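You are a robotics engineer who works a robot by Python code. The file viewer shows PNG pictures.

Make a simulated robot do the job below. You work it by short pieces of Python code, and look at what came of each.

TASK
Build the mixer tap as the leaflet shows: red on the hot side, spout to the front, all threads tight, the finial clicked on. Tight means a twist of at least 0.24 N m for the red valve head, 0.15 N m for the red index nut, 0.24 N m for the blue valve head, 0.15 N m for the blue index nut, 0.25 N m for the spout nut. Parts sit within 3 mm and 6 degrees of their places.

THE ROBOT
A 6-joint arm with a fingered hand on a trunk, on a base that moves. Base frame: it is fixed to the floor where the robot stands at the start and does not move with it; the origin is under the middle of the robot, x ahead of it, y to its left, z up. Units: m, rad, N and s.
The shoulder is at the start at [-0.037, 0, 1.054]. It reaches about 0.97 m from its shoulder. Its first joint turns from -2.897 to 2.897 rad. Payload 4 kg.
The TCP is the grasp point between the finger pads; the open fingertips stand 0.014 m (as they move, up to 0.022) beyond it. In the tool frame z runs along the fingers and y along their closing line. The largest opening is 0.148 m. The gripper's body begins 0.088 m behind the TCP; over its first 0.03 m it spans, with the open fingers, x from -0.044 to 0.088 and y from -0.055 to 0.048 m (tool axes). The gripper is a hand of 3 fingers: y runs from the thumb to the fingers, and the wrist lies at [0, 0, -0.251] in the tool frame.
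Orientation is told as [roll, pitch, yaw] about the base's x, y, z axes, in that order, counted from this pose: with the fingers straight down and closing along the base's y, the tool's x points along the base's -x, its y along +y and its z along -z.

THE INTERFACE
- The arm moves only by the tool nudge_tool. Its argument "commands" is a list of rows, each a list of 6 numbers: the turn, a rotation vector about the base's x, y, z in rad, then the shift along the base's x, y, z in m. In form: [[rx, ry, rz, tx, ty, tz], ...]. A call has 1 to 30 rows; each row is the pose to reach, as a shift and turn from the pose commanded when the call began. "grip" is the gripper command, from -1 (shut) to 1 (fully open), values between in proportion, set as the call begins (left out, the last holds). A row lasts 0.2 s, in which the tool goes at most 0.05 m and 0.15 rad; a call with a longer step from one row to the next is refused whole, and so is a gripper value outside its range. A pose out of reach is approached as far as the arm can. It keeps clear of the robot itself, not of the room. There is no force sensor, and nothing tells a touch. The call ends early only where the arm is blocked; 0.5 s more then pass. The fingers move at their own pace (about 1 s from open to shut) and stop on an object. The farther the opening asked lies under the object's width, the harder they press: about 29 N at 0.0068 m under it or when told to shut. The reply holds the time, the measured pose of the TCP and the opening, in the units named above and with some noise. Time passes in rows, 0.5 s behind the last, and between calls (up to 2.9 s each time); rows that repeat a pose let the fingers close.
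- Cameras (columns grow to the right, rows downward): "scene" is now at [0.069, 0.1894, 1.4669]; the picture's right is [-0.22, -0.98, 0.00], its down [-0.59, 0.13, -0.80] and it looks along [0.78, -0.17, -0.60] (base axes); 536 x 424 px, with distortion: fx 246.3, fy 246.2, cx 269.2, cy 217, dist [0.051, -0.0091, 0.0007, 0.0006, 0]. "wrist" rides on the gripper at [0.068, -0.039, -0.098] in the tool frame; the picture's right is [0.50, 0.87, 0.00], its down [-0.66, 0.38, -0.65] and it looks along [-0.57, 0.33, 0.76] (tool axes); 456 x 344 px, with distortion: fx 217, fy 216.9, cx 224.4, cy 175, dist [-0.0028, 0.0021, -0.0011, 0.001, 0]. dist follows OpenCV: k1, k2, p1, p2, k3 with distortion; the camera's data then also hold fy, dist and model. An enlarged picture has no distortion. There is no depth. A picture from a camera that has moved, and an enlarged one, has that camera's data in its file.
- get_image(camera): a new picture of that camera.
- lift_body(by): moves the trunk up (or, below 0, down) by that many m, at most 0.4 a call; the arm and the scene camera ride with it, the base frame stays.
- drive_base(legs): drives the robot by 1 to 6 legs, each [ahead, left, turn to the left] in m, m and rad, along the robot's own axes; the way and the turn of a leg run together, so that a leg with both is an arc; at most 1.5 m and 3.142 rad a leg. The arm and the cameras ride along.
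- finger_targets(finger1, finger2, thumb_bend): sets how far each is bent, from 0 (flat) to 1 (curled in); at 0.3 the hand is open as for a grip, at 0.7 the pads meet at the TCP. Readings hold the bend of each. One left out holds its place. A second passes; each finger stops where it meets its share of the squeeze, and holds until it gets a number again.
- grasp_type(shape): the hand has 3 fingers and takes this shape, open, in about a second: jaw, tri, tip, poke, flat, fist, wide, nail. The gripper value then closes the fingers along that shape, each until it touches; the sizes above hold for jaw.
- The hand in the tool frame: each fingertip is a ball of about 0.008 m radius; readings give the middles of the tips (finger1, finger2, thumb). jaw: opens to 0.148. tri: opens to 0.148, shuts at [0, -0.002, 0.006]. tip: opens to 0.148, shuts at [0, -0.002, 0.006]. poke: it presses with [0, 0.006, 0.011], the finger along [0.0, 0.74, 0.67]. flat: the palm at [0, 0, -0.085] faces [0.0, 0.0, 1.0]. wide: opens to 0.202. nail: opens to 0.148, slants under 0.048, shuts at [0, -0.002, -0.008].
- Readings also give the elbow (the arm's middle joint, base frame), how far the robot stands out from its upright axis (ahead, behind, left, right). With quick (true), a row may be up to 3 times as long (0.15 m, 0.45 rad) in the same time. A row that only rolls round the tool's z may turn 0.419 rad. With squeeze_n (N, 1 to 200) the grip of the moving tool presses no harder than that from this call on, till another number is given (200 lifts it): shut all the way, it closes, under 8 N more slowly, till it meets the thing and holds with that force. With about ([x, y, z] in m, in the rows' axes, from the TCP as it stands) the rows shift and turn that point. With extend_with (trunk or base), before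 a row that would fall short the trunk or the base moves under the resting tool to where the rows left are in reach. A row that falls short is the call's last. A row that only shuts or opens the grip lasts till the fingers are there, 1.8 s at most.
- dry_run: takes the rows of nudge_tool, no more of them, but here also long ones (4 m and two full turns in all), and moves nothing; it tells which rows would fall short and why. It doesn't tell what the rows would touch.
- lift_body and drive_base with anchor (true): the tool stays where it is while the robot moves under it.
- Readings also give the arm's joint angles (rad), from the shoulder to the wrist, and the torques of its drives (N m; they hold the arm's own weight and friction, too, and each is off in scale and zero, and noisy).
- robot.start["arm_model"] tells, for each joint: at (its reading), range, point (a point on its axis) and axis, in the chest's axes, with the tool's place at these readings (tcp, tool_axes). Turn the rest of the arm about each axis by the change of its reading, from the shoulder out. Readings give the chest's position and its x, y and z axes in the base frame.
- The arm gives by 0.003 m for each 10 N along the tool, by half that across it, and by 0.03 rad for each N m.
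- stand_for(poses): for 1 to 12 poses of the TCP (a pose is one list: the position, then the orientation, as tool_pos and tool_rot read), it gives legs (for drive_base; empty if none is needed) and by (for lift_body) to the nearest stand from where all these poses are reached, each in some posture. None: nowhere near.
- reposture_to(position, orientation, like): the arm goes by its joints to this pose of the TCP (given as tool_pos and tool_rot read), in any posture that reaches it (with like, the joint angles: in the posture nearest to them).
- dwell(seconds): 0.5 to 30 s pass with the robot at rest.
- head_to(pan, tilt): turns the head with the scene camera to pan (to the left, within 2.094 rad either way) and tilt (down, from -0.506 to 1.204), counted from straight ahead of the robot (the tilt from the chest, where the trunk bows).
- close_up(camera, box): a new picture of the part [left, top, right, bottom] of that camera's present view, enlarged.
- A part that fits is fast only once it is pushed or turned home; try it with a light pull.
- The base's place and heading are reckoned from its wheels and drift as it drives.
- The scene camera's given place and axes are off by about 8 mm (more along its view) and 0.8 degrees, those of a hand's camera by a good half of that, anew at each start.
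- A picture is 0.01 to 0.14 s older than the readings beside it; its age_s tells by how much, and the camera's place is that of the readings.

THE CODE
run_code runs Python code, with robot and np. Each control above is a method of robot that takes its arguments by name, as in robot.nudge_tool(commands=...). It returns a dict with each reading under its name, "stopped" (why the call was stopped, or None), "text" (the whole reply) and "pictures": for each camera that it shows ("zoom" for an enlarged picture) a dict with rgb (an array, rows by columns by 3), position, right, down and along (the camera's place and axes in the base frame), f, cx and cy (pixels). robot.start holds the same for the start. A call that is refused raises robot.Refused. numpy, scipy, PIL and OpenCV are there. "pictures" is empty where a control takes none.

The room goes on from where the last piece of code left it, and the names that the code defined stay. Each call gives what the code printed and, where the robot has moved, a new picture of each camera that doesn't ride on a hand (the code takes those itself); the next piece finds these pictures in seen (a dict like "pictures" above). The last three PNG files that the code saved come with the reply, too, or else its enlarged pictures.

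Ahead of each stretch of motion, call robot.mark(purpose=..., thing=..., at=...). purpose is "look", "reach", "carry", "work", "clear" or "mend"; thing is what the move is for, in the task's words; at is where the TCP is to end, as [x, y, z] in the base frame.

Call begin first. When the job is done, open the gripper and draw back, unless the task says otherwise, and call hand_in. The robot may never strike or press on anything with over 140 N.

Request:
begin()

```text
The code runs in /workdir/runs/start0.
clock: 0.0
tool_pos: [0.2631, -0.3091, 1.1468]
tool_rot: [0.0, 0.0, -0.001]
width: 0.1478
shape: jaw
bend: [0.3, 0.3, 0.3]
fingertips: [[0.071, 0.0406, 0.0059], [-0.0712, 0.0406, 0.0056], [0.0, -0.0815, 0.0056]]
joint angles: [0.922, 0.009, 0.0, 1.623, 0.143, 1.403, -2.51]
joint torques: [1.78, -10.67, 0.03, -7.48, 0.01, 0.0, -0.02]
elbow: [0.0576, -0.0336, 1.4192]
trunk travel left (down, up): [-0.206, 0.111]
robot x, y, heading: [-0.0001, 0.0042, 0.003]
stands out: [0.346, 0.307, 0.352, 0.4]
chest position: [-0.0673, 0.0009, 1.0588]
chest axes: [[0.9843, 0.0, -0.1768], [0.0, 1.0, 0.0], [0.1768, 0.0, 0.9843]]
head pan, tilt: [-0.218, 0.644]
at 0 s; pictures: scene
```

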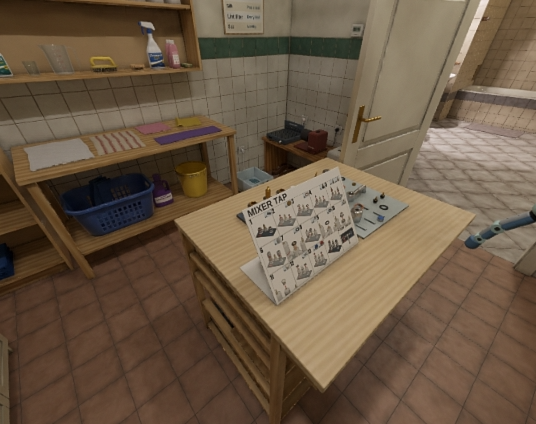

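```python
from PIL import Image
import json
print({k:(v if k not in('pictures','text') else None) for k,v in robot.start.items()})
def save(p,name,scale=1):
    im=Image.fromarray(np.asarray(p['rgb']).astype(np.uint8))
    if scale!=1: im=im.resize((int(im.width*scale),int(im.height*scale)),Image.LANCZOS)
    im.save(name)
r=robot.close_up(camera='scene',box=[235,160,365,310]); save(r['pictures']['zoom'],'a.png',2); print(r['text'])
r=robot.close_up(camera='scene',box=[330,170,420,250]); save(r['pictures']['zoom'],'b.png',2)
r=robot.get_image(camera='wrist'); save(r['pictures']['wrist'],'c.png',2); print(r['text'])
```

```text
{'stopped': None, 'text': None, 'clock': 0.0, 'tool_pos': [0.2631, -0.3091, 1.1468], 'tool_rot': [0.0, 0.0, -0.001], 'width': 0.1478, 'shape': 'jaw', 'bend': [0.3, 0.3, 0.3], 'fingertips': [[0.071, 0.0406, 0.0059], [-0.0712, 0.0406, 0.0056], [0.0, -0.0815, 0.0056]], 'joint angles': [0.922, 0.009, 0.0, 1.623, 0.143, 1.403, -2.51], 'joint torques': [1.78, -10.67, 0.03, -7.48, 0.01, 0.0, -0.02], 'elbow': [0.0576, -0.0336, 1.4192], 'trunk travel left (down, up)': [-0.206, 0.111], 'robot x, y, heading': [-0.0001, 0.0042, 0.003], 'stands out': [0.346, 0.307, 0.352, 0.4], 'chest position': [-0.0673, 0.0009, 1.0588], 'chest axes': [[0.9843, 0.0, -0.1768], [0.0, 1.0, 0.0], [0.1768, 0.0, 0.9843]], 'head pan, tilt': [-0.218, 0.644], 'pictures': None, 'arm_model': {'at': [0.92188, 0.00855, 0.0, 1.62333, 0.14347, 1.40307, -2.50926], 'range': [[-2.86234, 2.86234], [-1.46608, 2.05949], [0.0, 0.0], [0.03491, 2.56563], [-2.86234, 2.86234], [-2.00713, 2.00713], [-3.00197, 3.00197]], 'point': [[0.03, 0.0, -0.1675], [0.03, 0.0, 0.0], [0.0306, -0.0008, 0.1123], [0.0549, -0.0329, 0.3741], [0.123, -0.1227, 0.4053], [0.2648, -0.3096, 0.3909], [0.2772, -0.3096, 0.322]], 'axis':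 [[0.0, 0.0, -1.0], [0.7968, 0.6043, 0.0], [0.0, 0.0, 0.0], [0.7968, 0.6043, 0.0], [0.6032, -0.7953, -0.061], [0.7939, 0.5911, 0.1427], [0.177, -0.0001, -0.9842]], 'slides': [False, False, False, False, False, False, False], 'tcp': [0.3091, -0.3096, 0.1442], 'tool_axes': [[-0.9842, -0.0002, -0.177], [-0.0001, 1.0, -0.0001], [0.177, -0.0001, -0.9842]]}}
2.82 times; it has an f, cx and cy of its own
taken
at 0 s; pictures: a.png, b.png, c.png
```

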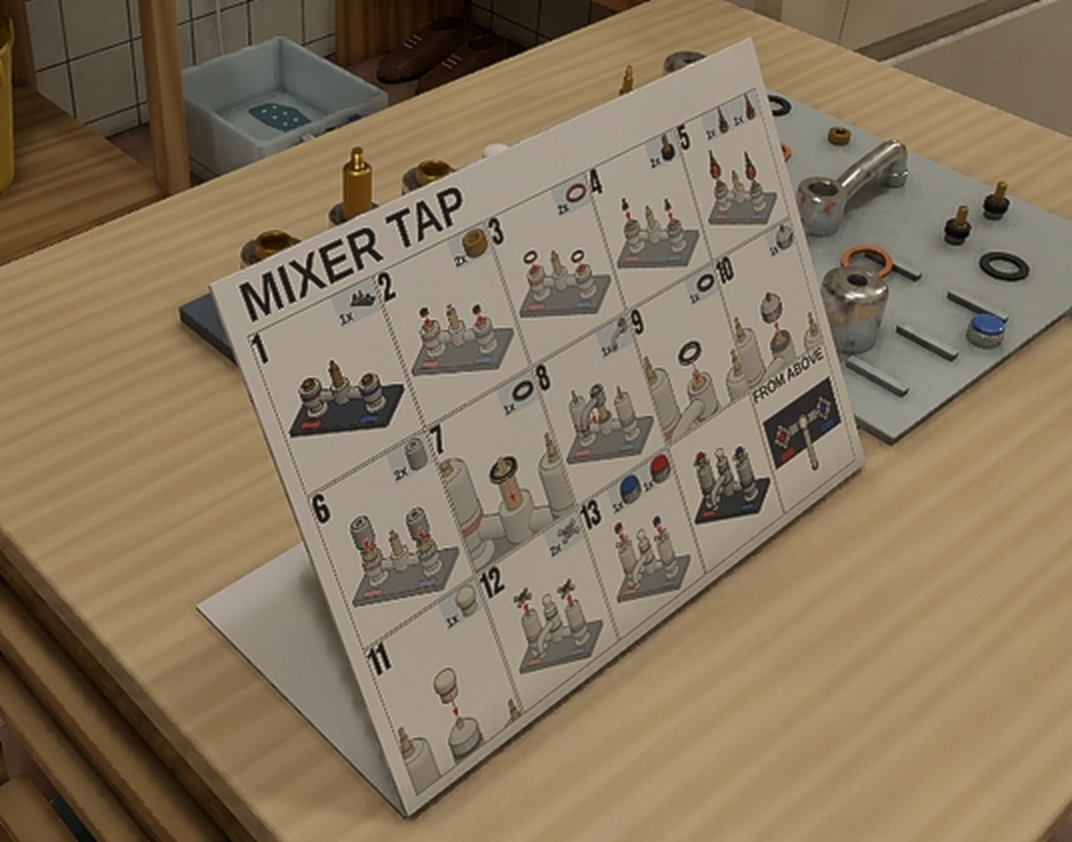

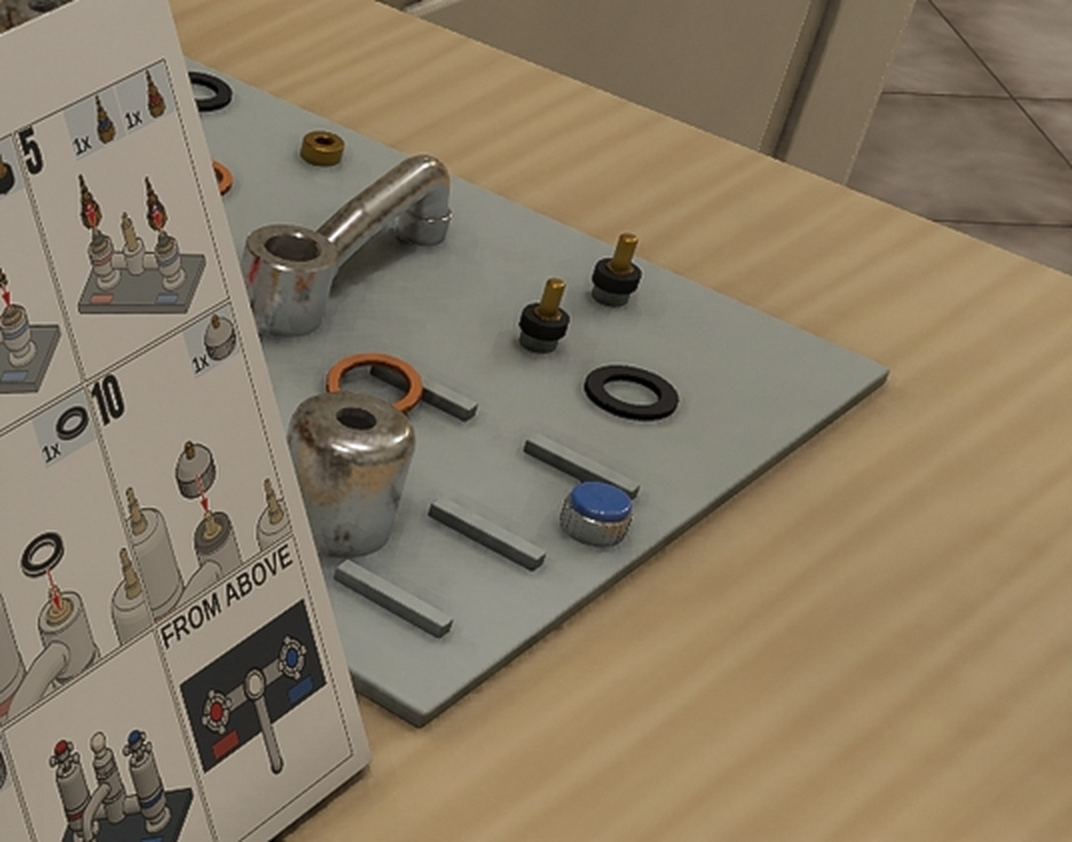

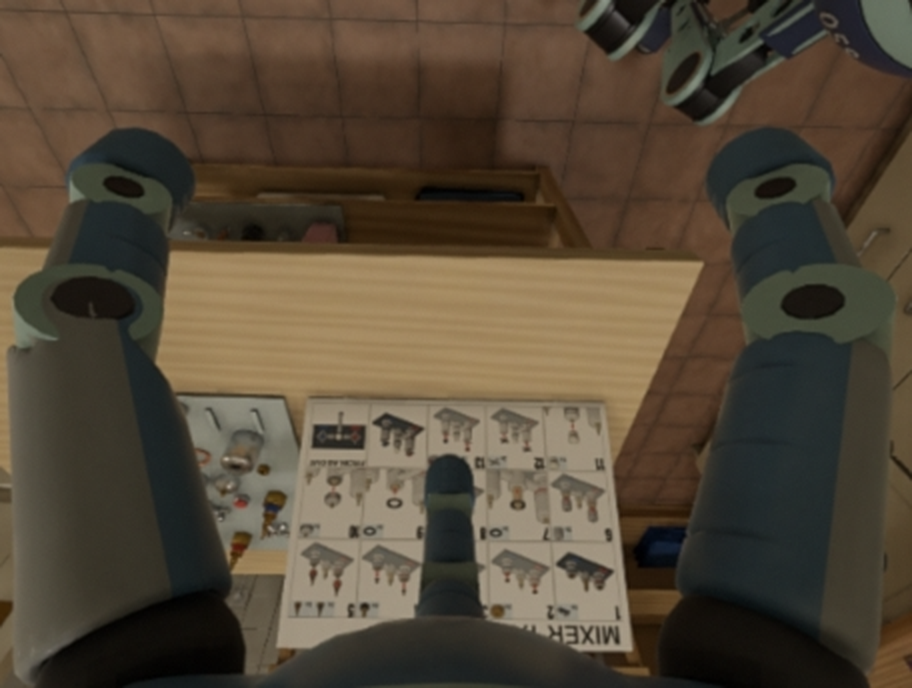

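```python
import cv2
def zoom(cam,box):
    return robot.close_up(camera=cam,box=box)['pictures']['zoom']
p=zoom('scene',[245,190,315,260]); save(p,'a.png',2); print({k:v for k,v in p.items() if k!='rgb'}, p['rgb'].shape)
p=zoom('scene',[295,170,365,240]); save(p,'b.png',2)
p=zoom('scene',[255,228,325,298]); save(p,'c.png',2)
print({k:v for k,v in robot.start['pictures']['scene'].items() if k!='rgb'})
```

```text
{'position': array([0.069 , 0.1894, 1.4669]), 'right': array([-0.217 , -0.9762,  0.    ]), 'down': array([-0.5857,  0.1302, -0.8   ]), 'along': array([ 0.7809, -0.1736, -0.6   ]), 'f': 1483.7, 'cx': 203.1, 'cy': 162.6, 'age_s': 0.092} (421, 536, 3)
{'position': array([0.069 , 0.1894, 1.4669]), 'right': array([-0.217 , -0.9762,  0.    ]), 'down': array([-0.5857,  0.1302, -0.8   ]), 'along': array([ 0.7809, -0.1736, -0.6   ]), 'f': 246.3, 'cx': 269.2, 'cy': 217.0, 'fy': 246.2, 'dist': array([ 0.051 , -0.0091,  0.0007,  0.0006,  0.    ]), 'model': 'radial', 'age_s': 0.092}
at 0 s; pictures: a.png, b.png, c.png
```

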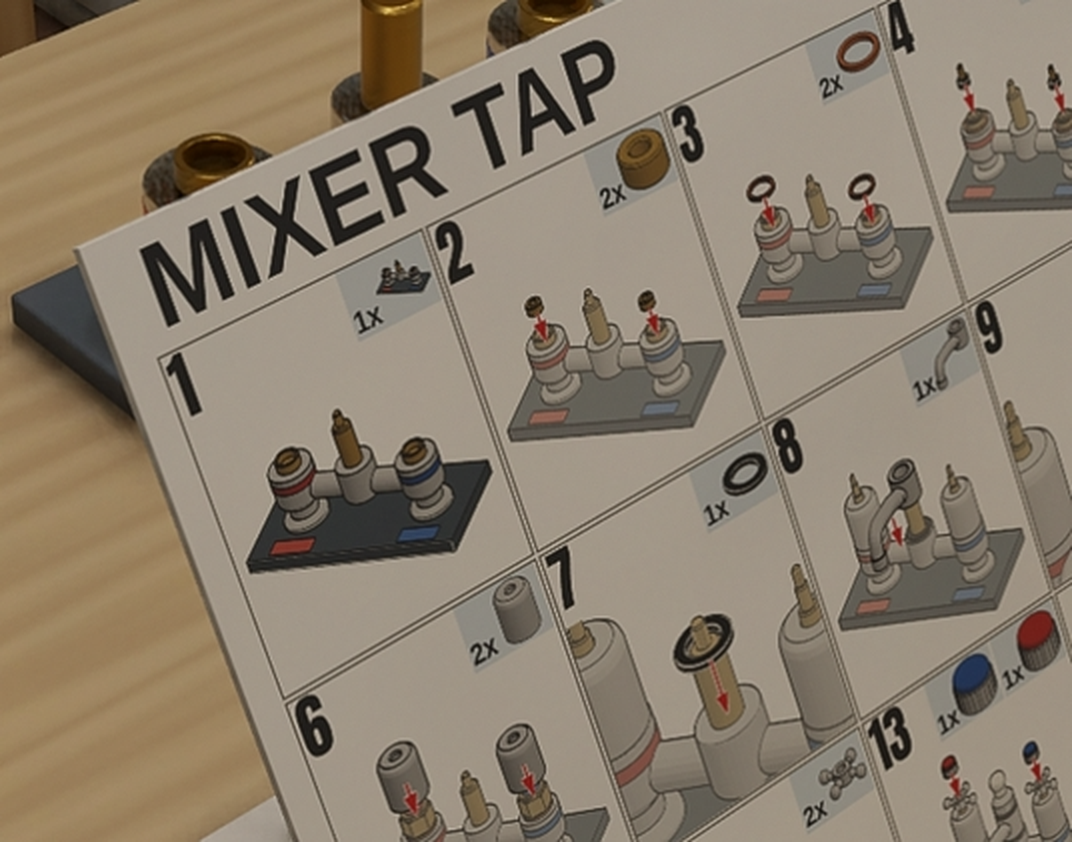

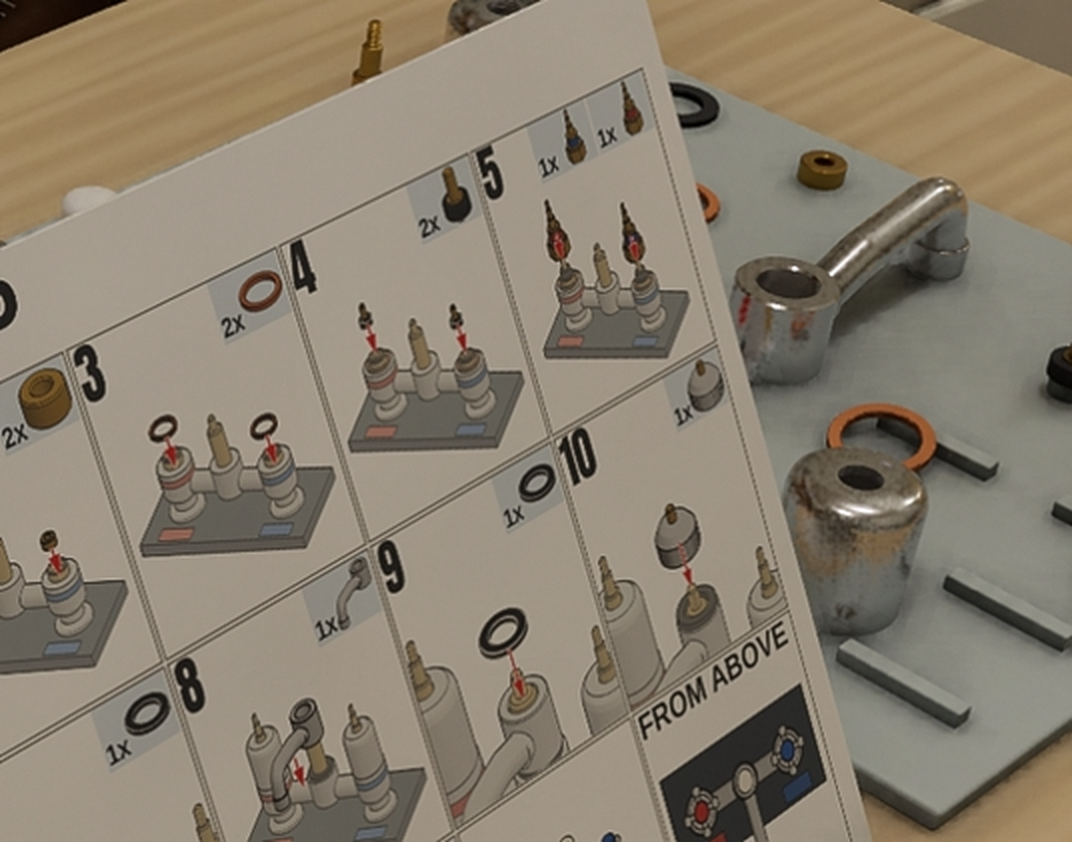

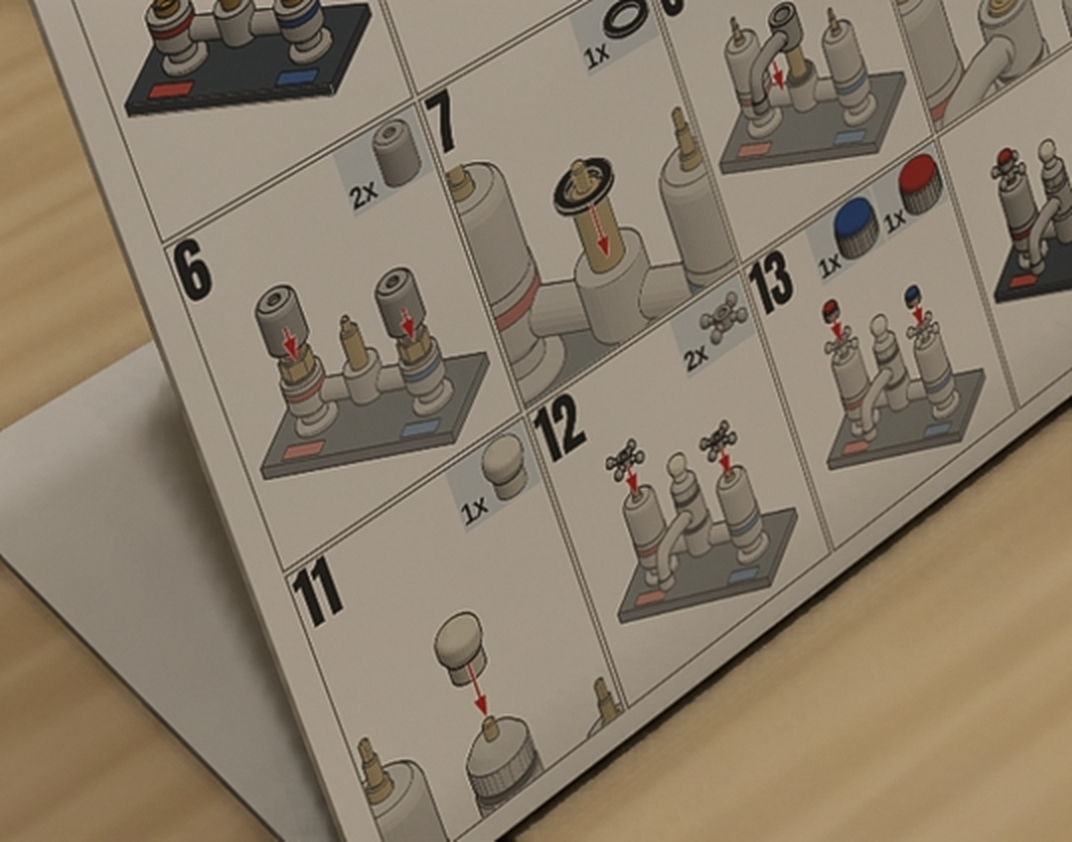

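```python
def ray(p,u,v):
    f=p['f']; fy=p.get('fy',f)
    if 'dist' in p and p['dist'] is not None:
        K=np.array([[f,0,p['cx']],[0,fy,p['cy']],[0,0,1.]])
        x,y=cv2.undistortPointsIter(np.array([[[u,v]]],float),K,np.array(p['dist'],float),None,None,(3,50,1e-9))[0,0] if hasattr(cv2,'undistortPointsIter') else cv2.undistortPoints(np.array([[[u,v]]],float),K,np.array(p['dist'],float))[0,0]
    else:
        x=(u-p['cx'])/f; y=(v-p['cy'])/fy
    d=np.array(p['along'])+x*np.array(p['right'])+y*np.array(p['down'])
    return np.array(p['position'],float),d/np.linalg.norm(d)
def onz(p,u,v,z):
    o,d=ray(p,u,v); return o+d*(z-o[2])/d[2]
def tri(rays):
    A=np.zeros((3,3));b=np.zeros(3)
    for o,d in rays:
        M=np.eye(3)-np.outer(d,d);A+=M;b+=M@o
    X=np.linalg.solve(A,b)
    return X,[np.linalg.norm(np.cross(X-o,d)) for o,d in rays]
def proj(p,X):
    X=np.atleast_2d(np.array(X,float))-p['position']
    x=X@p['right']/(X@p['along']); y=X@p['down']/(X@p['along'])
    if 'dist' in p and p['dist'] is not None:
        k1,k2,p1,p2,k3=p['dist']; r2=x*x+y*y; g=1+k1*r2+k2*r2**2+k3*r2**3
        x,y=x*g+2*p1*x*y+p2*(r2+2*x*x), y*g+p1*(r2+2*y*y)+2*p2*x*y
    return np.stack([p['cx']+p['f']*x,p['cy']+p.get('fy',p['f'])*y],-1)
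np.set_printoptions(precision=4,suppress=True,linewidth=160)
S0=robot.get_image(camera='scene')['pictures']['scene']; W0=robot.get_image(camera='wrist')['pictures']['wrist']
print(tri([ray(S0,323,390),ray(W0,351,131)]))
print(tri([ray(S0,277,304),ray(W0,303,200)]))
print(tri([ray(S0,242,211),ray(W0,317,325)]))
print(tri([ray(S0,338,166),ray(W0,139,323)]))
print(tri([ray(S0,358,243),ray(W0,153,198)]))
save(S0,'a.png',2)
```

```text
(array([0.2645, 0.0211, 0.8047]), [np.float64(0.0031181711749241193), np.float64(0.0031181711749241063)])
(array([0.484 , 0.0734, 0.8221]), [np.float64(0.001056148331186609), np.float64(0.0010561483311867159)])
(array([0.6112, 0.1433, 1.0858]), [np.float64(0.002658771724800052), np.float64(0.00265877172480006)])
(array([ 0.811 , -0.2267,  1.0856]), [np.float64(0.002408961358350194), np.float64(0.0024089613583501675)])
(array([ 0.6876, -0.2994,  0.8159]), [np.float64(0.005562124224973688), np.float64(0.005562124224973411)])
at 0 s; pictures: a.png
```

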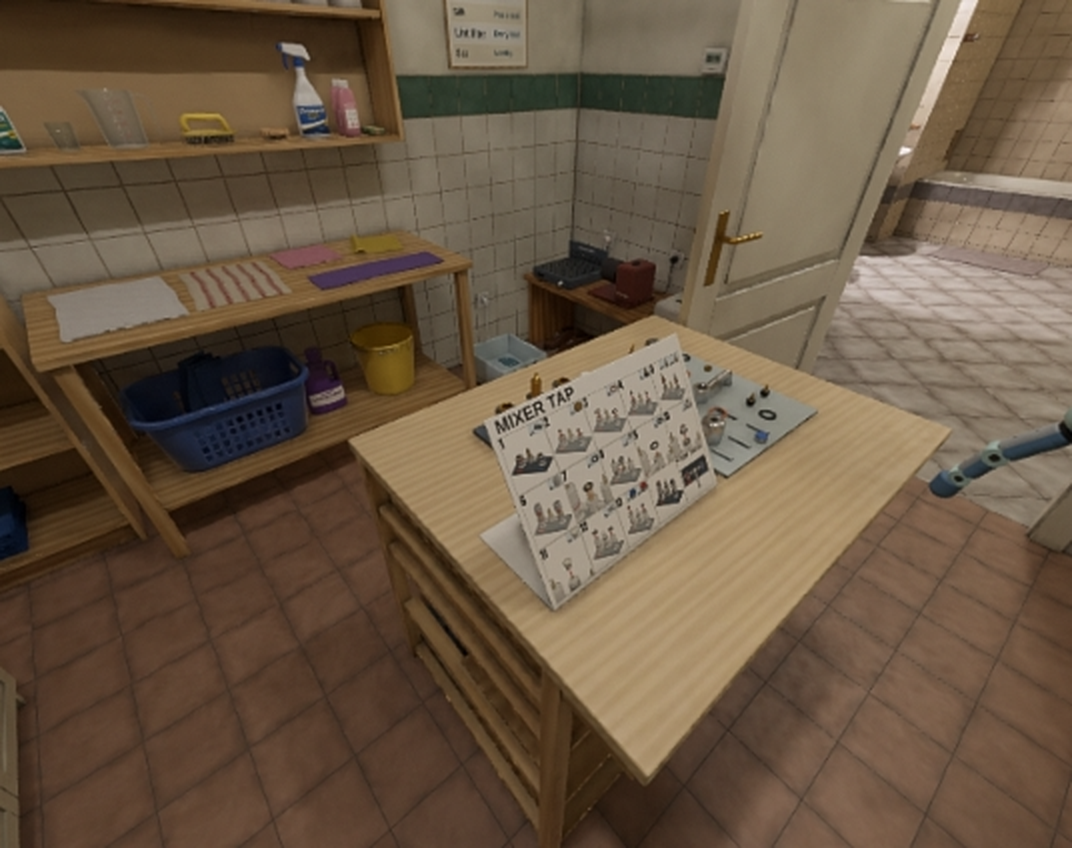

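```python
for n,(u,v) in dict(near=(323,390),left=(175,220),far=(328,158),right=(475.5,215),mat1=(362,238),mat2=(409,205),tapbase=(237,215)).items():
    print(n,onz(S0,u,v,0.812))
p=zoom('scene',[225,160,345,230]); save(p,'a.png',2)
p=zoom('wrist',[80,180,170,290]); save(p,'b.png',2)
p=zoom('wrist',[140,190,320,330]); save(p,'c.png',2)
```

```text
near [0.2592 0.0228 0.812 ]
left [0.989  0.4031 0.812 ]
far [ 1.4595 -0.5088  0.812 ]
right [ 0.7418 -0.8787  0.812 ]
mat1 [ 0.7069 -0.328   0.812 ]
mat2 [ 0.8714 -0.6565  0.812 ]
tapbase [0.9672 0.1374 0.812 ]
at 0 s; pictures: a.png, b.png, c.png
```

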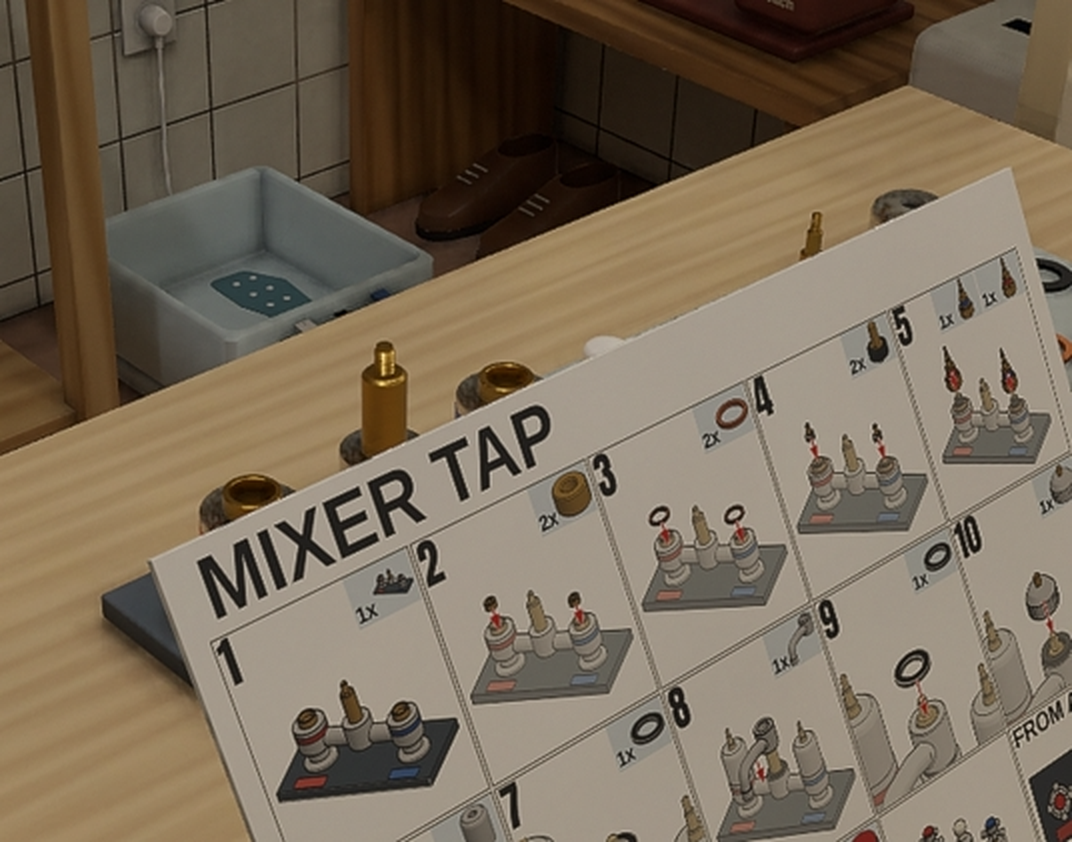

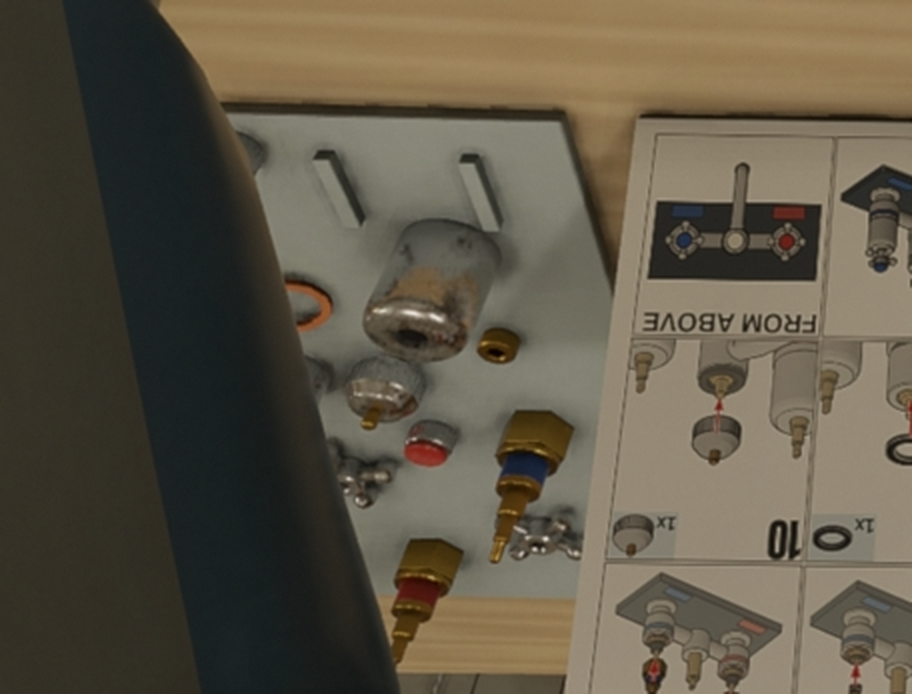

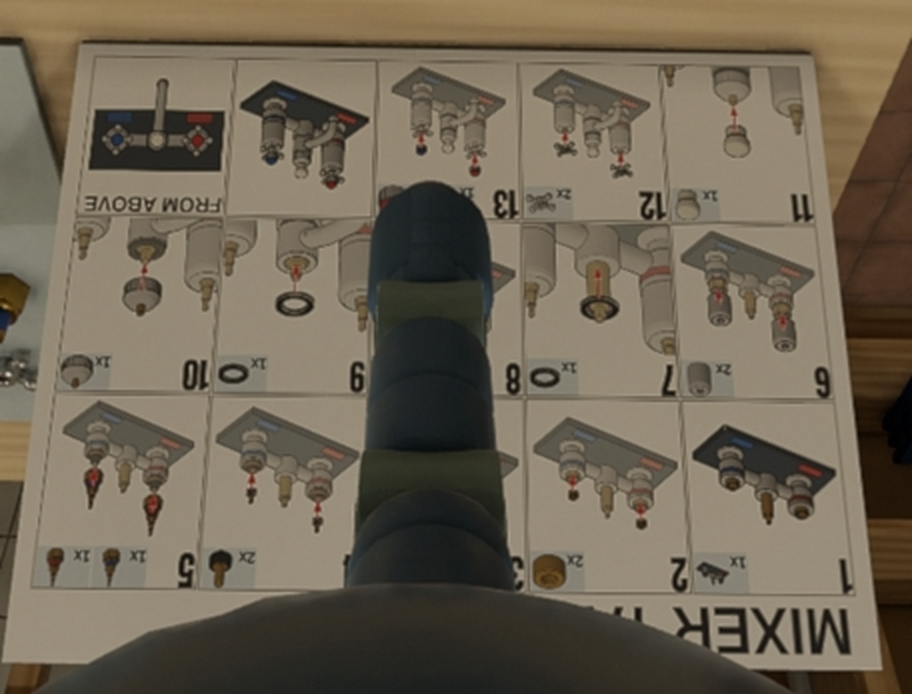

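```python
T0=np.array([0.259,0.023]); ea=np.array([0.468,-0.884]); eb=np.array([0.884,0.468])
def ab(X): d=np.array(X[:2])-T0; return np.array([d@ea,d@eb])
def xy(a,b): return T0+a*ea+b*eb
for n,(u,v) in dict(shelfleg=(91,277),shelfleg2=(71,269),shelfR=(237,197),tub=(246,192),door=(410,186),cab=(8,415),tableleg=(274,424),tableleg2=(209,326)).items():
    X=onz(S0,u,v,0); print(n,X,ab(X))
for n,(u,v,z) in dict(shelftopL=(17,184,.8),shelftopR=(236,132,.8),post=(268,190,0.97),blue=(380.5,218,0.83),oring=(383.5,207,.82),jump=(382.5,195,.84),seat=(357,184,.82)).items():
    X=onz(S0,u,v,z); print(n,X,ab(X))
print('robot',ab([0,0]))
yaw=0
def P(a,b,z,yaw=0): return [*xy(a,b),z,0,0,yaw]
for poses in ([P(.34,.6,.95),P(.34,.6,1.1)],[P(.34,.6,.95),P(.34,.6,1.1),P(.8,.3,.82),P(.6,.27,.82),P(.8,.65,.82)]):
    try:
        r=robot.stand_for(poses=poses); print(r['text'])
    except Exception as e: print(e)
```

```text
shelfleg [1.5456 1.2046 0.    ] [-0.4425  1.6903]
shelfleg2 [1.6643 1.3742 0.    ] [-0.5368  1.8746]
shelfR [2.4179 0.0341 0.    ] [1.0006 1.9137]
tub [ 2.5027 -0.079   0.    ] [1.1402 1.9358]
door [ 2.2123 -1.9745  0.    ] [2.6799 0.7919]
cab [0.742  1.2887 0.    ] [-0.8928  1.0193]
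tableleg [0.4199 0.0892 0.    ] [0.0168 0.1732]
tableleg2 [0.9607 0.3734 0.    ] [0.0187 0.7843]
shelftopL [1.5073 1.2254 0.8   ] [-0.4788  1.6662]
shelftopR [2.141  0.0102 0.8   ] [0.8921 1.6578]
post [0.8897 0.0118 0.97  ] [0.3051 0.5523]
blue [ 0.7888 -0.4543  0.83  ] [0.6699 0.2449]
oring [ 0.8722 -0.5249  0.82  ] [0.7713 0.2857]
jump [ 0.9386 -0.556   0.84  ] [0.8299 0.3298]
seat [ 1.0943 -0.5137  0.82  ] [0.8653 0.4872]
robot [-0.1009 -0.2397]
legs: [[0.6, 0.525, 0.0]]
by: 0.1
legs: None
by: None
at 0 s; pictures: scene
```

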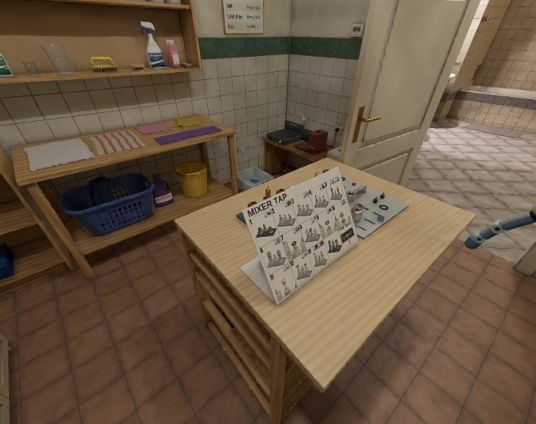

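```python
tp=np.array(robot.start['tool_pos'])
for z in (0.82,0.95,1.1):
  for x in (0.5,0.6,0.65,0.7,0.75,0.8,0.9):
    r=robot.dry_run(commands=[[0,0,0,x-tp[0],0-tp[1],z-tp[2]]])
    print(x,z,r['text'].replace('\n',' | ')[:330])
```

```text
0.5 0.82 every row is in reach | fingertips at the last pose, as now bent (base frame): [[0.429, 0.041, 0.814], [0.571, 0.041, 0.814], [0.5, -0.082, 0.814]]
0.6 0.82 every row is in reach | fingertips at the last pose, as now bent (base frame): [[0.529, 0.041, 0.814], [0.671, 0.041, 0.814], [0.6, -0.082, 0.814]]
0.65 0.82 every row is in reach | fingertips at the last pose, as now bent (base frame): [[0.579, 0.041, 0.814], [0.721, 0.041, 0.814], [0.65, -0.082, 0.814]]
0.7 0.82 would fall short: row 1 (row 1: the arm is stretched; short by 0.02 m and 0.0 rad; the last pose is in reach with the trunk moved by 0.1 m; with extend_with the robot looks for a place from which the rows are in reach) | fingertips at the last pose, as now bent (base frame): [[0.629, 0.041, 0.814], [0.771, 0.041, 0.814], [0.7, -
0.75 0.82 would fall short: row 1 (row 1: the arm is stretched; short by 0.091 m and 0.0 rad; no clear posture reaches the last pose from here; it does with the base 0.2 m ahead and 0.0 to the left; it does with the tool turned by [0.0, -0.524, 0.0] rad about the base axes; with extend_with the robot looks for a place from which the rows 
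0.8 0.82 would fall short: row 1 (row 1: the arm is stretched; short by 0.159 m and 0.0 rad; no clear posture reaches the last pose from here; it does with the base 0.2 m ahead and 0.0 to the left; with extend_with the robot looks for a place from which the rows are in reach) | fingertips at the last pose, as now bent (base frame): [[0.7
0.9 0.82 would fall short: row 1 (row 1: the arm is stretched; short by 0.288 m and 0.0 rad; no clear posture reaches the last pose from here; it does with the base 0.3 m ahead and 0.0 to the left; with extend_with the robot looks for a place from which the rows are in reach) | fingertips at the last pose, as now bent (base frame): [[0.8
0.5 0.95 every row is in reach | fingertips at the last pose, as now bent (base frame): [[0.429, 0.041, 0.944], [0.571, 0.041, 0.944], [0.5, -0.082, 0.944]]
0.6 0.95 every row is in reach | fingertips at the last pose, as now bent (base frame): [[0.529, 0.041, 0.944], [0.671, 0.041, 0.944], [0.6, -0.082, 0.944]]
0.65 0.95 every row is in reach | fingertips at the last pose, as now bent (base frame): [[0.579, 0.041, 0.944], [0.721, 0.041, 0.944], [0.65, -0.082, 0.944]]
0.7 0.95 would fall short: row 1 (row 1: the arm is stretched; short by 0.04 m and 0.0 rad; the last pose is in reach with the trunk moved by 0.1 m; with extend_with the robot looks for a place from which the rows are in reach) | fingertips at the last pose, as now bent (base frame): [[0.629, 0.041, 0.944], [0.771, 0.041, 0.944], [0.7, -
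0.75 0.95 would fall short: row 1 (row 1: the arm is stretched; short by 0.111 m and 0.0 rad; no clear posture reaches the last pose from here; it does with the base 0.2 m ahead and 0.0 to the left; it does with the tool turned by [0.0, -0.524, 0.0] rad about the base axes; with extend_with the robot looks for a place from which the rows 
0.8 0.95 would fall short: row 1 (row 1: the arm is stretched; short by 0.176 m and 0.0 rad; no clear posture reaches the last pose from here; it does with the base 0.2 m ahead and 0.0 to the left; with extend_with the robot looks for a place from which the rows are in reach) | fingertips at the last pose, as now bent (base frame): [[0.7
0.9 0.95 would fall short: row 1 (row 1: the arm is stretched; short by 0.299 m and 0.0 rad; no clear posture reaches the last pose from here; it does with the base 0.3 m ahead and 0.0 to the left; with extend_with the robot looks for a place from which the rows are in reach) | fingertips at the last pose, as now bent (base frame): [[0.8
0.5 1.1 every row is in reach | fingertips at the last pose, as now bent (base frame): [[0.429, 0.041, 1.094], [0.571, 0.041, 1.094], [0.5, -0.082, 1.094]]
0.6 1.1 every row is in reach | fingertips at the last pose, as now bent (base frame): [[0.529, 0.041, 1.094], [0.671, 0.041, 1.094], [0.6, -0.082, 1.094]]
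0.65 1.1 would fall short: row 1 (row 1: the arm is stretched; short by 0.035 m and 0.0 rad; the last pose is in reach with the trunk moved by 0.05 m; with extend_with the robot looks for a place from which the rows are in reach) | fingertips at the last pose, as now bent (base frame): [[0.579, 0.041, 1.094], [0.721, 0.041, 1.094], [0.65
0.7 1.1 would fall short: row 1 (row 1: the arm is stretched; short by 0.1 m and 0.0 rad; no clear posture reaches the last pose from here; it does with the base 0.2 m ahead and 0.0 to the left; it does with the tool turned by [0.0, -0.524, 0.0] rad about the base axes; with extend_with the robot looks for a place from which the rows ar
0.75 1.1 would fall short: row 1 (row 1: the arm is stretched; short by 0.162 m and 0.0 rad; no clear posture reaches the last pose from here; it does with the base 0.2 m ahead and 0.0 to the left; with extend_with the robot looks for a place from which the rows are in reach) | fingertips at the last pose, as now bent (base frame): [[0.6
0.8 1.1 would fall short: row 1 (row 1: the arm is stretched; short by 0.222 m and 0.0 rad; no clear posture reaches the last pose from here; it does with the base 0.3 m ahead and 0.0 to the left; with extend_with the robot looks for a place from which the rows are in reach) | fingertips at the last pose, as now bent (base frame): [[0.7
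0.9 1.1 would fall short: row 1 (row 1: the arm is stretched; short by 0.337 m and 0.0 rad; no clear posture reaches the last pose from here; it does with the base 0.45 m ahead and 0.0 to the left; with extend_with the robot looks for a place from which the rows are in reach) | fingertips at the last pose, as now bent (base frame): [[0.
at 0 s; pictures: scene
```

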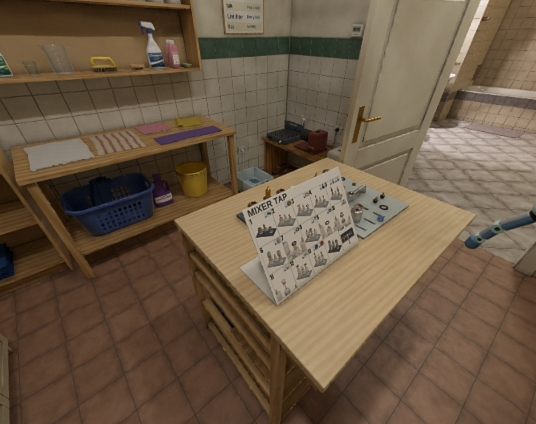

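```python
def st(poses):
    r=robot.stand_for(poses=poses)
    L=r['legs']
    if L is None: return None
    x,y,h=0,0,0
    for l in L:
        if abs(l[2])<1e-6: dx,dy=l[0],l[1]
        else:
            s,c=np.sin(l[2])/l[2],(1-np.cos(l[2]))/l[2]; dx,dy=l[0]*s-l[1]*c,l[0]*c+l[1]*s
        x+=dx*np.cos(h)-dy*np.sin(h); y+=dx*np.sin(h)+dy*np.cos(h); h+=l[2]
    return L,r['by'],ab([x,y]),h
for poses in ([P(.6,.27,.82)],[P(.8,.3,.82)],[P(.7,.45,.82)],[P(.8,.65,.82)],[P(.6,.65,.82)],[P(.34,.6,.95),P(.6,.65,.82)],[P(.34,.6,.95),P(.6,.4,.82)],[P(.34,.6,.95),P(.8,.5,.82)],[P(.8,.3,.82),P(.6,.27,.82),P(.8,.65,.82),P(.6,.65,.82)]):
    print([tuple(np.round(ab(p),2)) for p in poses],st(poses))
```

```text
[(np.float64(0.6), np.float64(0.27))] ([[0.225, -0.3, 0.0]], 0.1, array([ 0.2696, -0.1812]), 0.0)
[(np.float64(0.8), np.float64(0.3))] ([[0.375, -0.525, 0.0]], 0.0, array([ 0.5387, -0.1539]), 0.0)
[(np.float64(0.7), np.float64(0.45))] ([[0.525, -0.75, 0.0]], 0.1, array([ 0.8078, -0.1266]), 0.0)
[(np.float64(0.8), np.float64(0.65))] ([[1.2, -0.975, 0.0]], 0.0, array([1.3226, 0.3648]), 0.0)
[(np.float64(0.6), np.float64(0.65))] None
[(np.float64(0.34), np.float64(0.6)), (np.float64(0.6), np.float64(0.65))] None
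[(np.float64(0.34), np.float64(0.6)), (np.float64(0.6), np.float64(0.4))] None
[(np.float64(0.34), np.float64(0.6)), (np.float64(0.8), np.float64(0.5))] None
[(np.float64(0.8), np.float64(0.3)), (np.float64(0.6), np.float64(0.27)), (np.float64(0.8), np.float64(0.65)), (np.float64(0.6), np.float64(0.65))] None
at 0 s; pictures: scene
```

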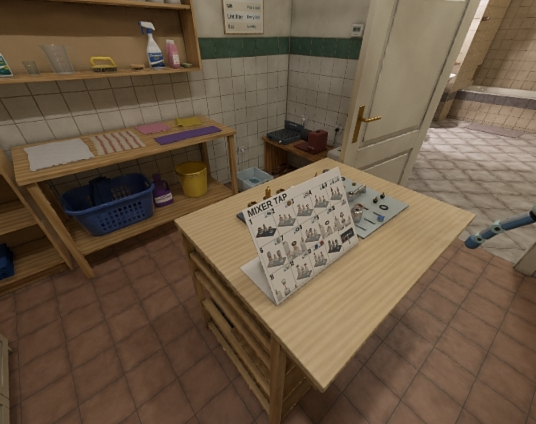

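```python
robot.mark(purpose='look',thing='floor along the table and the parts mat',at=list(tp))
r=robot.head_to(pan=-1.2,tilt=0.8)
print(r['text'])
S1=robot.get_image(camera='scene')['pictures']['scene']; save(S1,'a.png',2)
```

```text
clock: 1.6
tool_pos: [0.2631, -0.3091, 1.1468]
tool_rot: [0.0, 0.0, -0.001]
width: 0.1478
shape: jaw
bend: [0.3, 0.3, 0.3]
fingertips: [[0.071, 0.0406, 0.0059], [-0.0712, 0.0406, 0.0056], [0.0, -0.0815, 0.0056]]
joint angles: [0.922, 0.009, 0.0, 1.623, 0.143, 1.403, -2.51]
joint torques: [1.28, -10.57, 0.03, -7.5, 0.01, 0.02, -0.01]
elbow: [0.0576, -0.0336, 1.4192]
trunk travel left (down, up): [-0.206, 0.111]
robot x, y, heading: [-0.0001, 0.0042, 0.003]
stands out: [0.346, 0.307, 0.334, 0.4]
chest position: [-0.0673, 0.0009, 1.0588]
chest axes: [[0.9843, 0.0, -0.1768], [0.0, 1.0, 0.0], [0.1768, 0.0, 0.9843]]
head pan, tilt: [-1.199, 0.799]
at 2 s; pictures: scene, a.png
```

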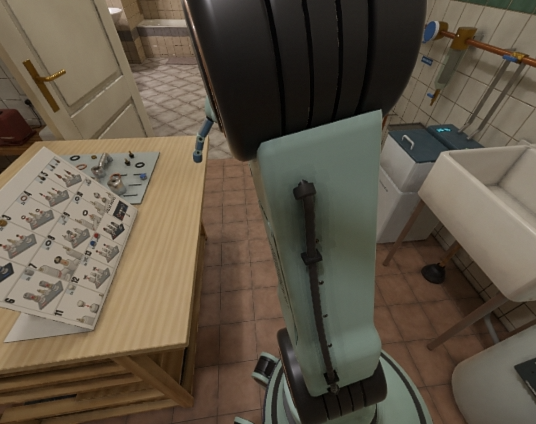

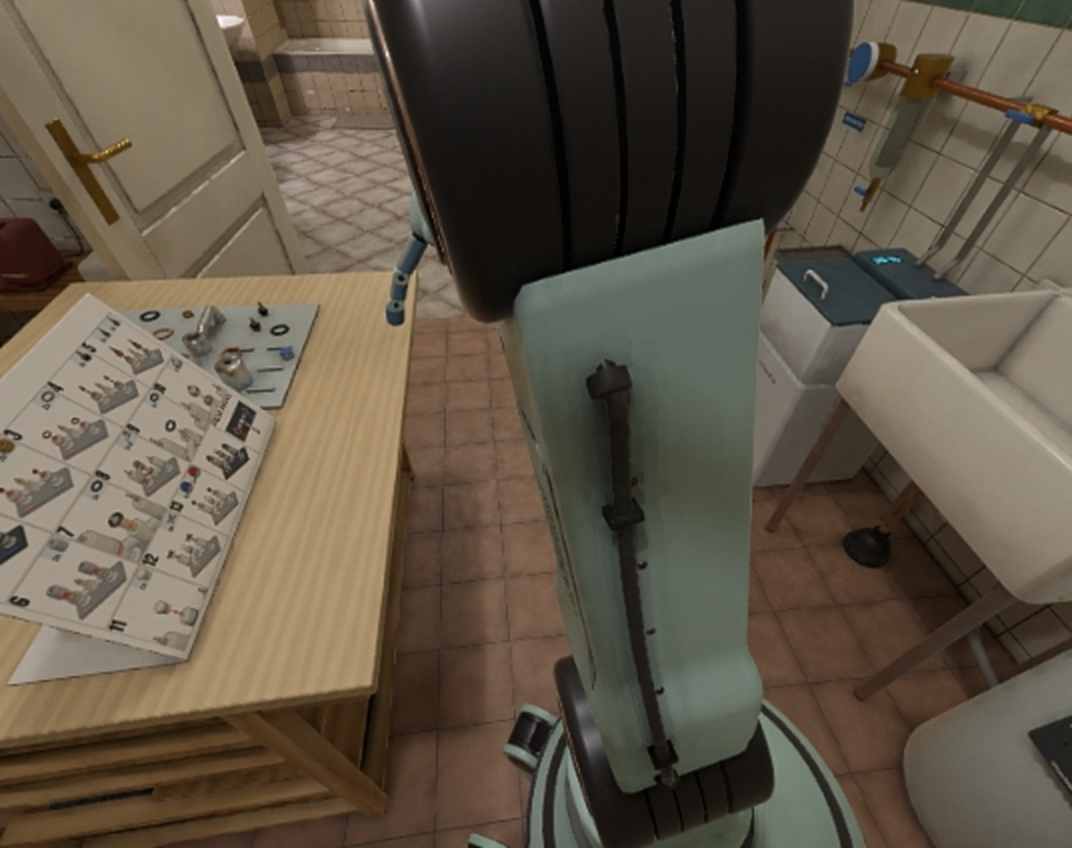

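```python
for n,(p,u,v,z) in dict(thr=(S1,215,160,0),thr0=(S0,470,243,0),thr1=(S0,515,268,0),sinkleg=(S1,431,348,0),sinkleg2=(S1,384,265,0),box=(S1,378,243,0),bin=(S1,455,385,0.2),handle=(S0,361,121,1.05),handle1=(S1,42,77,1.05),leg=(S1,191,403,0.1),corner=(S1,187,343,.812),corner2=(S1,208,135,.812),corner3=(S1,40,141,.812),wheel=(S1,265,368,0.08),hinge=(S0,408,180,0.3)).items():
    X=onz(p,u,v,z); print(n,X,ab(X))
o,d=ray(S0,408,180)
for t in (1.5,2,2.5,3): print(ab(o+t*d),(o+t*d)[2])
o,d=ray(S0,345,150)
for t in (1.5,2,2.5,3): print(ab(o+t*d),(o+t*d)[2])
p=zoom('scene',[65,140,170,215]); save(p,'a.png',2)
```

```text
thr [ 1.3597 -1.7663  0.    ] [2.0969 0.1356]
thr0 [ 1.2512 -1.8177  0.    ] [2.0915 0.0157]
thr1 [ 0.9529 -1.9037  0.    ] [ 2.0279 -0.2882]
sinkleg [-0.6321 -0.5967  0.    ] [ 0.1308 -1.0777]
sinkleg2 [-0.3775 -1.0478  0.    ] [ 0.6487 -1.0638]
box [-0.326  -1.2319  0.    ] [ 0.8356 -1.1044]
bin [-0.6235 -0.38    0.2   ] [-0.0568 -0.9687]
handle [ 1.3915 -0.642   1.05  ] [1.1179 0.6899]
handle1 [ 1.4718 -0.7045  1.05  ] [1.2107 0.7316]
leg [0.3935 0.0748 0.1   ] [0.0172 0.1431]
corner [0.2649 0.0107 0.812 ] [ 0.0137 -0.0005]
corner2 [ 0.7579 -0.9025  0.812 ] [1.0516 0.0079]
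corner3 [ 1.4789 -0.532   0.812 ] [1.0615 0.8187]
wheel [ 0.1435 -0.1642  0.08  ] [ 0.1114 -0.1897]
hinge [ 1.8801 -1.5894  0.3   ] [2.1841 0.6785]
[1.0633 0.3225] 0.8404178164183841
[1.4964 0.4601] 0.6315904218911788
[1.9295 0.5976] 0.4227630273639733
[2.3626 0.7352] 0.21393563283676809
[0.9536 0.6524] 0.9335116536028994
[1.3501 0.8999] 0.7557155381371993
[1.7467 1.1474] 0.5779194226714991
[2.1432 1.3949] 0.4001233072057988
at 2 s; pictures: a.png
```

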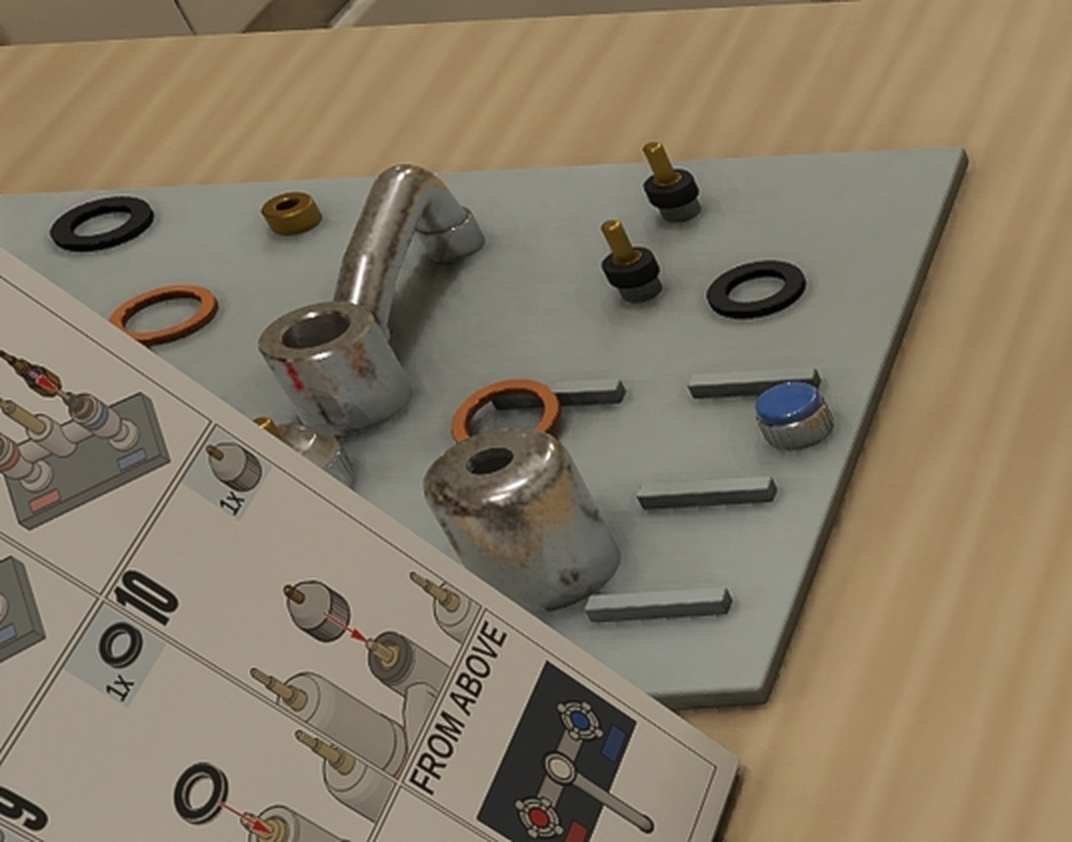

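```python
import time
for n,(u,v,z) in dict(oring1=(102,222,.82),seat=(292,205,.826),wash1=(163,313,.82),spouthub=(318,328,.855),spouttip=(455,250,.817),jump1=(672,188,.828),jump2=(632,268,.828),oring2=(756,288,.82),wash2=(506,412,.822),shroud=(490,460,.875),blue=(788,403,.83),m1=(768,692,.817),m2=(965,150,.817)).items():
    X=onz(p,u/2,v/2,z); print(n,ab(X))
```

```text
oring1 [0.8755 0.5856]
seat [0.8698 0.5018]
wash1 [0.8    0.5317]
spouthub [0.7264 0.4283]
spouttip [0.8399 0.4285]
jump1 [0.8614 0.3394]
jump2 [0.799  0.3397]
oring2 [0.7903 0.29  ]
wash2 [0.709  0.3664]
shroud [0.6028 0.3179]
blue [0.6907 0.2508]
m1 [0.5325 0.2262]
m2 [0.8978 0.2248]
at 2 s; pictures: none, as the robot has not moved
```

```python
last=r
def leg_to(cur,x,y,h):
    x0,y0,h0=cur; th=(h-h0+np.pi)%(2*np.pi)-np.pi
    d=np.array([x-x0,y-y0]); a=h0+th/2
    l=np.array([np.cos(a)*d[0]+np.sin(a)*d[1],-np.sin(a)*d[0]+np.cos(a)*d[1]])
    if abs(th)>1e-6: l/=np.sin(th/2)/(th/2)
    return [float(l[0]),float(l[1]),float(th)]
def brief(r):
    print({k:r[k] for k in ('clock','tool_pos','tool_rot','width','bend','joint angles','joint torques','robot x, y, heading','chest position','trunk travel left (down, up)','stopped') if k in r})
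H0=np.arctan2(eb[1],eb[0])
robot.mark(purpose='reach',thing='parts on the mat',at=[*map(float,xy(0.98,0.09)),1.25])
r=robot.lift_body(by=0.1); brief(r); print(r['stands out'],r['chest axes'])
r=robot.drive_base(legs=[leg_to(r['robot x, y, heading'],*xy(0.72,-0.17),H0)]); brief(r)
r=robot.head_to(pan=-0.2,tilt=0.95); brief(r); last=r
S2=robot.get_image(camera='scene')['pictures']['scene']; save(S2,'a.png',2)
```

```text
{'clock': 3.4, 'tool_pos': [0.2625, -0.3097, 1.2453], 'tool_rot': [0.0, -0.002, -0.001], 'width': 0.1478, 'bend': [0.3, 0.3, 0.3], 'joint angles': [0.904, 0.023, 0.0, 1.698, 0.072, 1.367, -2.489], 'joint torques': [0.85, -9.76, 0.31, -7.05, 0.15, 0.05, -0.07], 'robot x, y, heading': [-0.0, 0.0042, 0.003], 'chest position': [-0.0412, -0.0007, 1.1629], 'trunk travel left (down, up)': [-0.306, 0.011], 'stopped': None}
[0.344, 0.26, 0.334, 0.401] [[0.9962, 0.0, -0.0874], [0.0, 1.0, 0.0001], [0.0874, -0.0001, 0.9962]]
{'clock': 10.7, 'tool_pos': [0.8213, -0.8405, 1.2466], 'tool_rot': [0.001, -0.003, 0.479], 'width': 0.1478, 'bend': [0.3, 0.3, 0.3], 'joint angles': [0.904, 0.023, 0.0, 1.693, 0.072, 1.37, -2.487], 'joint torques': [1.07, -10.35, 0.27, -7.23, 0.04, 0.01, -0.02], 'robot x, y, heading': [0.446, -0.6857, 0.481], 'chest position': [0.4087, -0.7055, 1.1616], 'trunk travel left (down, up)': [-0.306, 0.011], 'stopped': None}
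{'clock': 12.3, 'tool_pos': [0.8216, -0.8406, 1.2466], 'tool_rot': [0.001, -0.003, 0.479], 'width': 0.1478, 'bend': [0.3, 0.3, 0.3], 'joint angles': [0.904, 0.023, 0.0, 1.693, 0.072, 1.37, -2.487], 'joint torques': [0.92, -9.75, 0.21, -7.06, 0.01, 0.02, -0.04], 'robot x, y, heading': [0.4461, -0.6857, 0.481], 'chest position': [0.4089, -0.7057, 1.1616], 'trunk travel left (down, up)': [-0.306, 0.011], 'stopped': None}
at 12 s; pictures: scene, a.png
```

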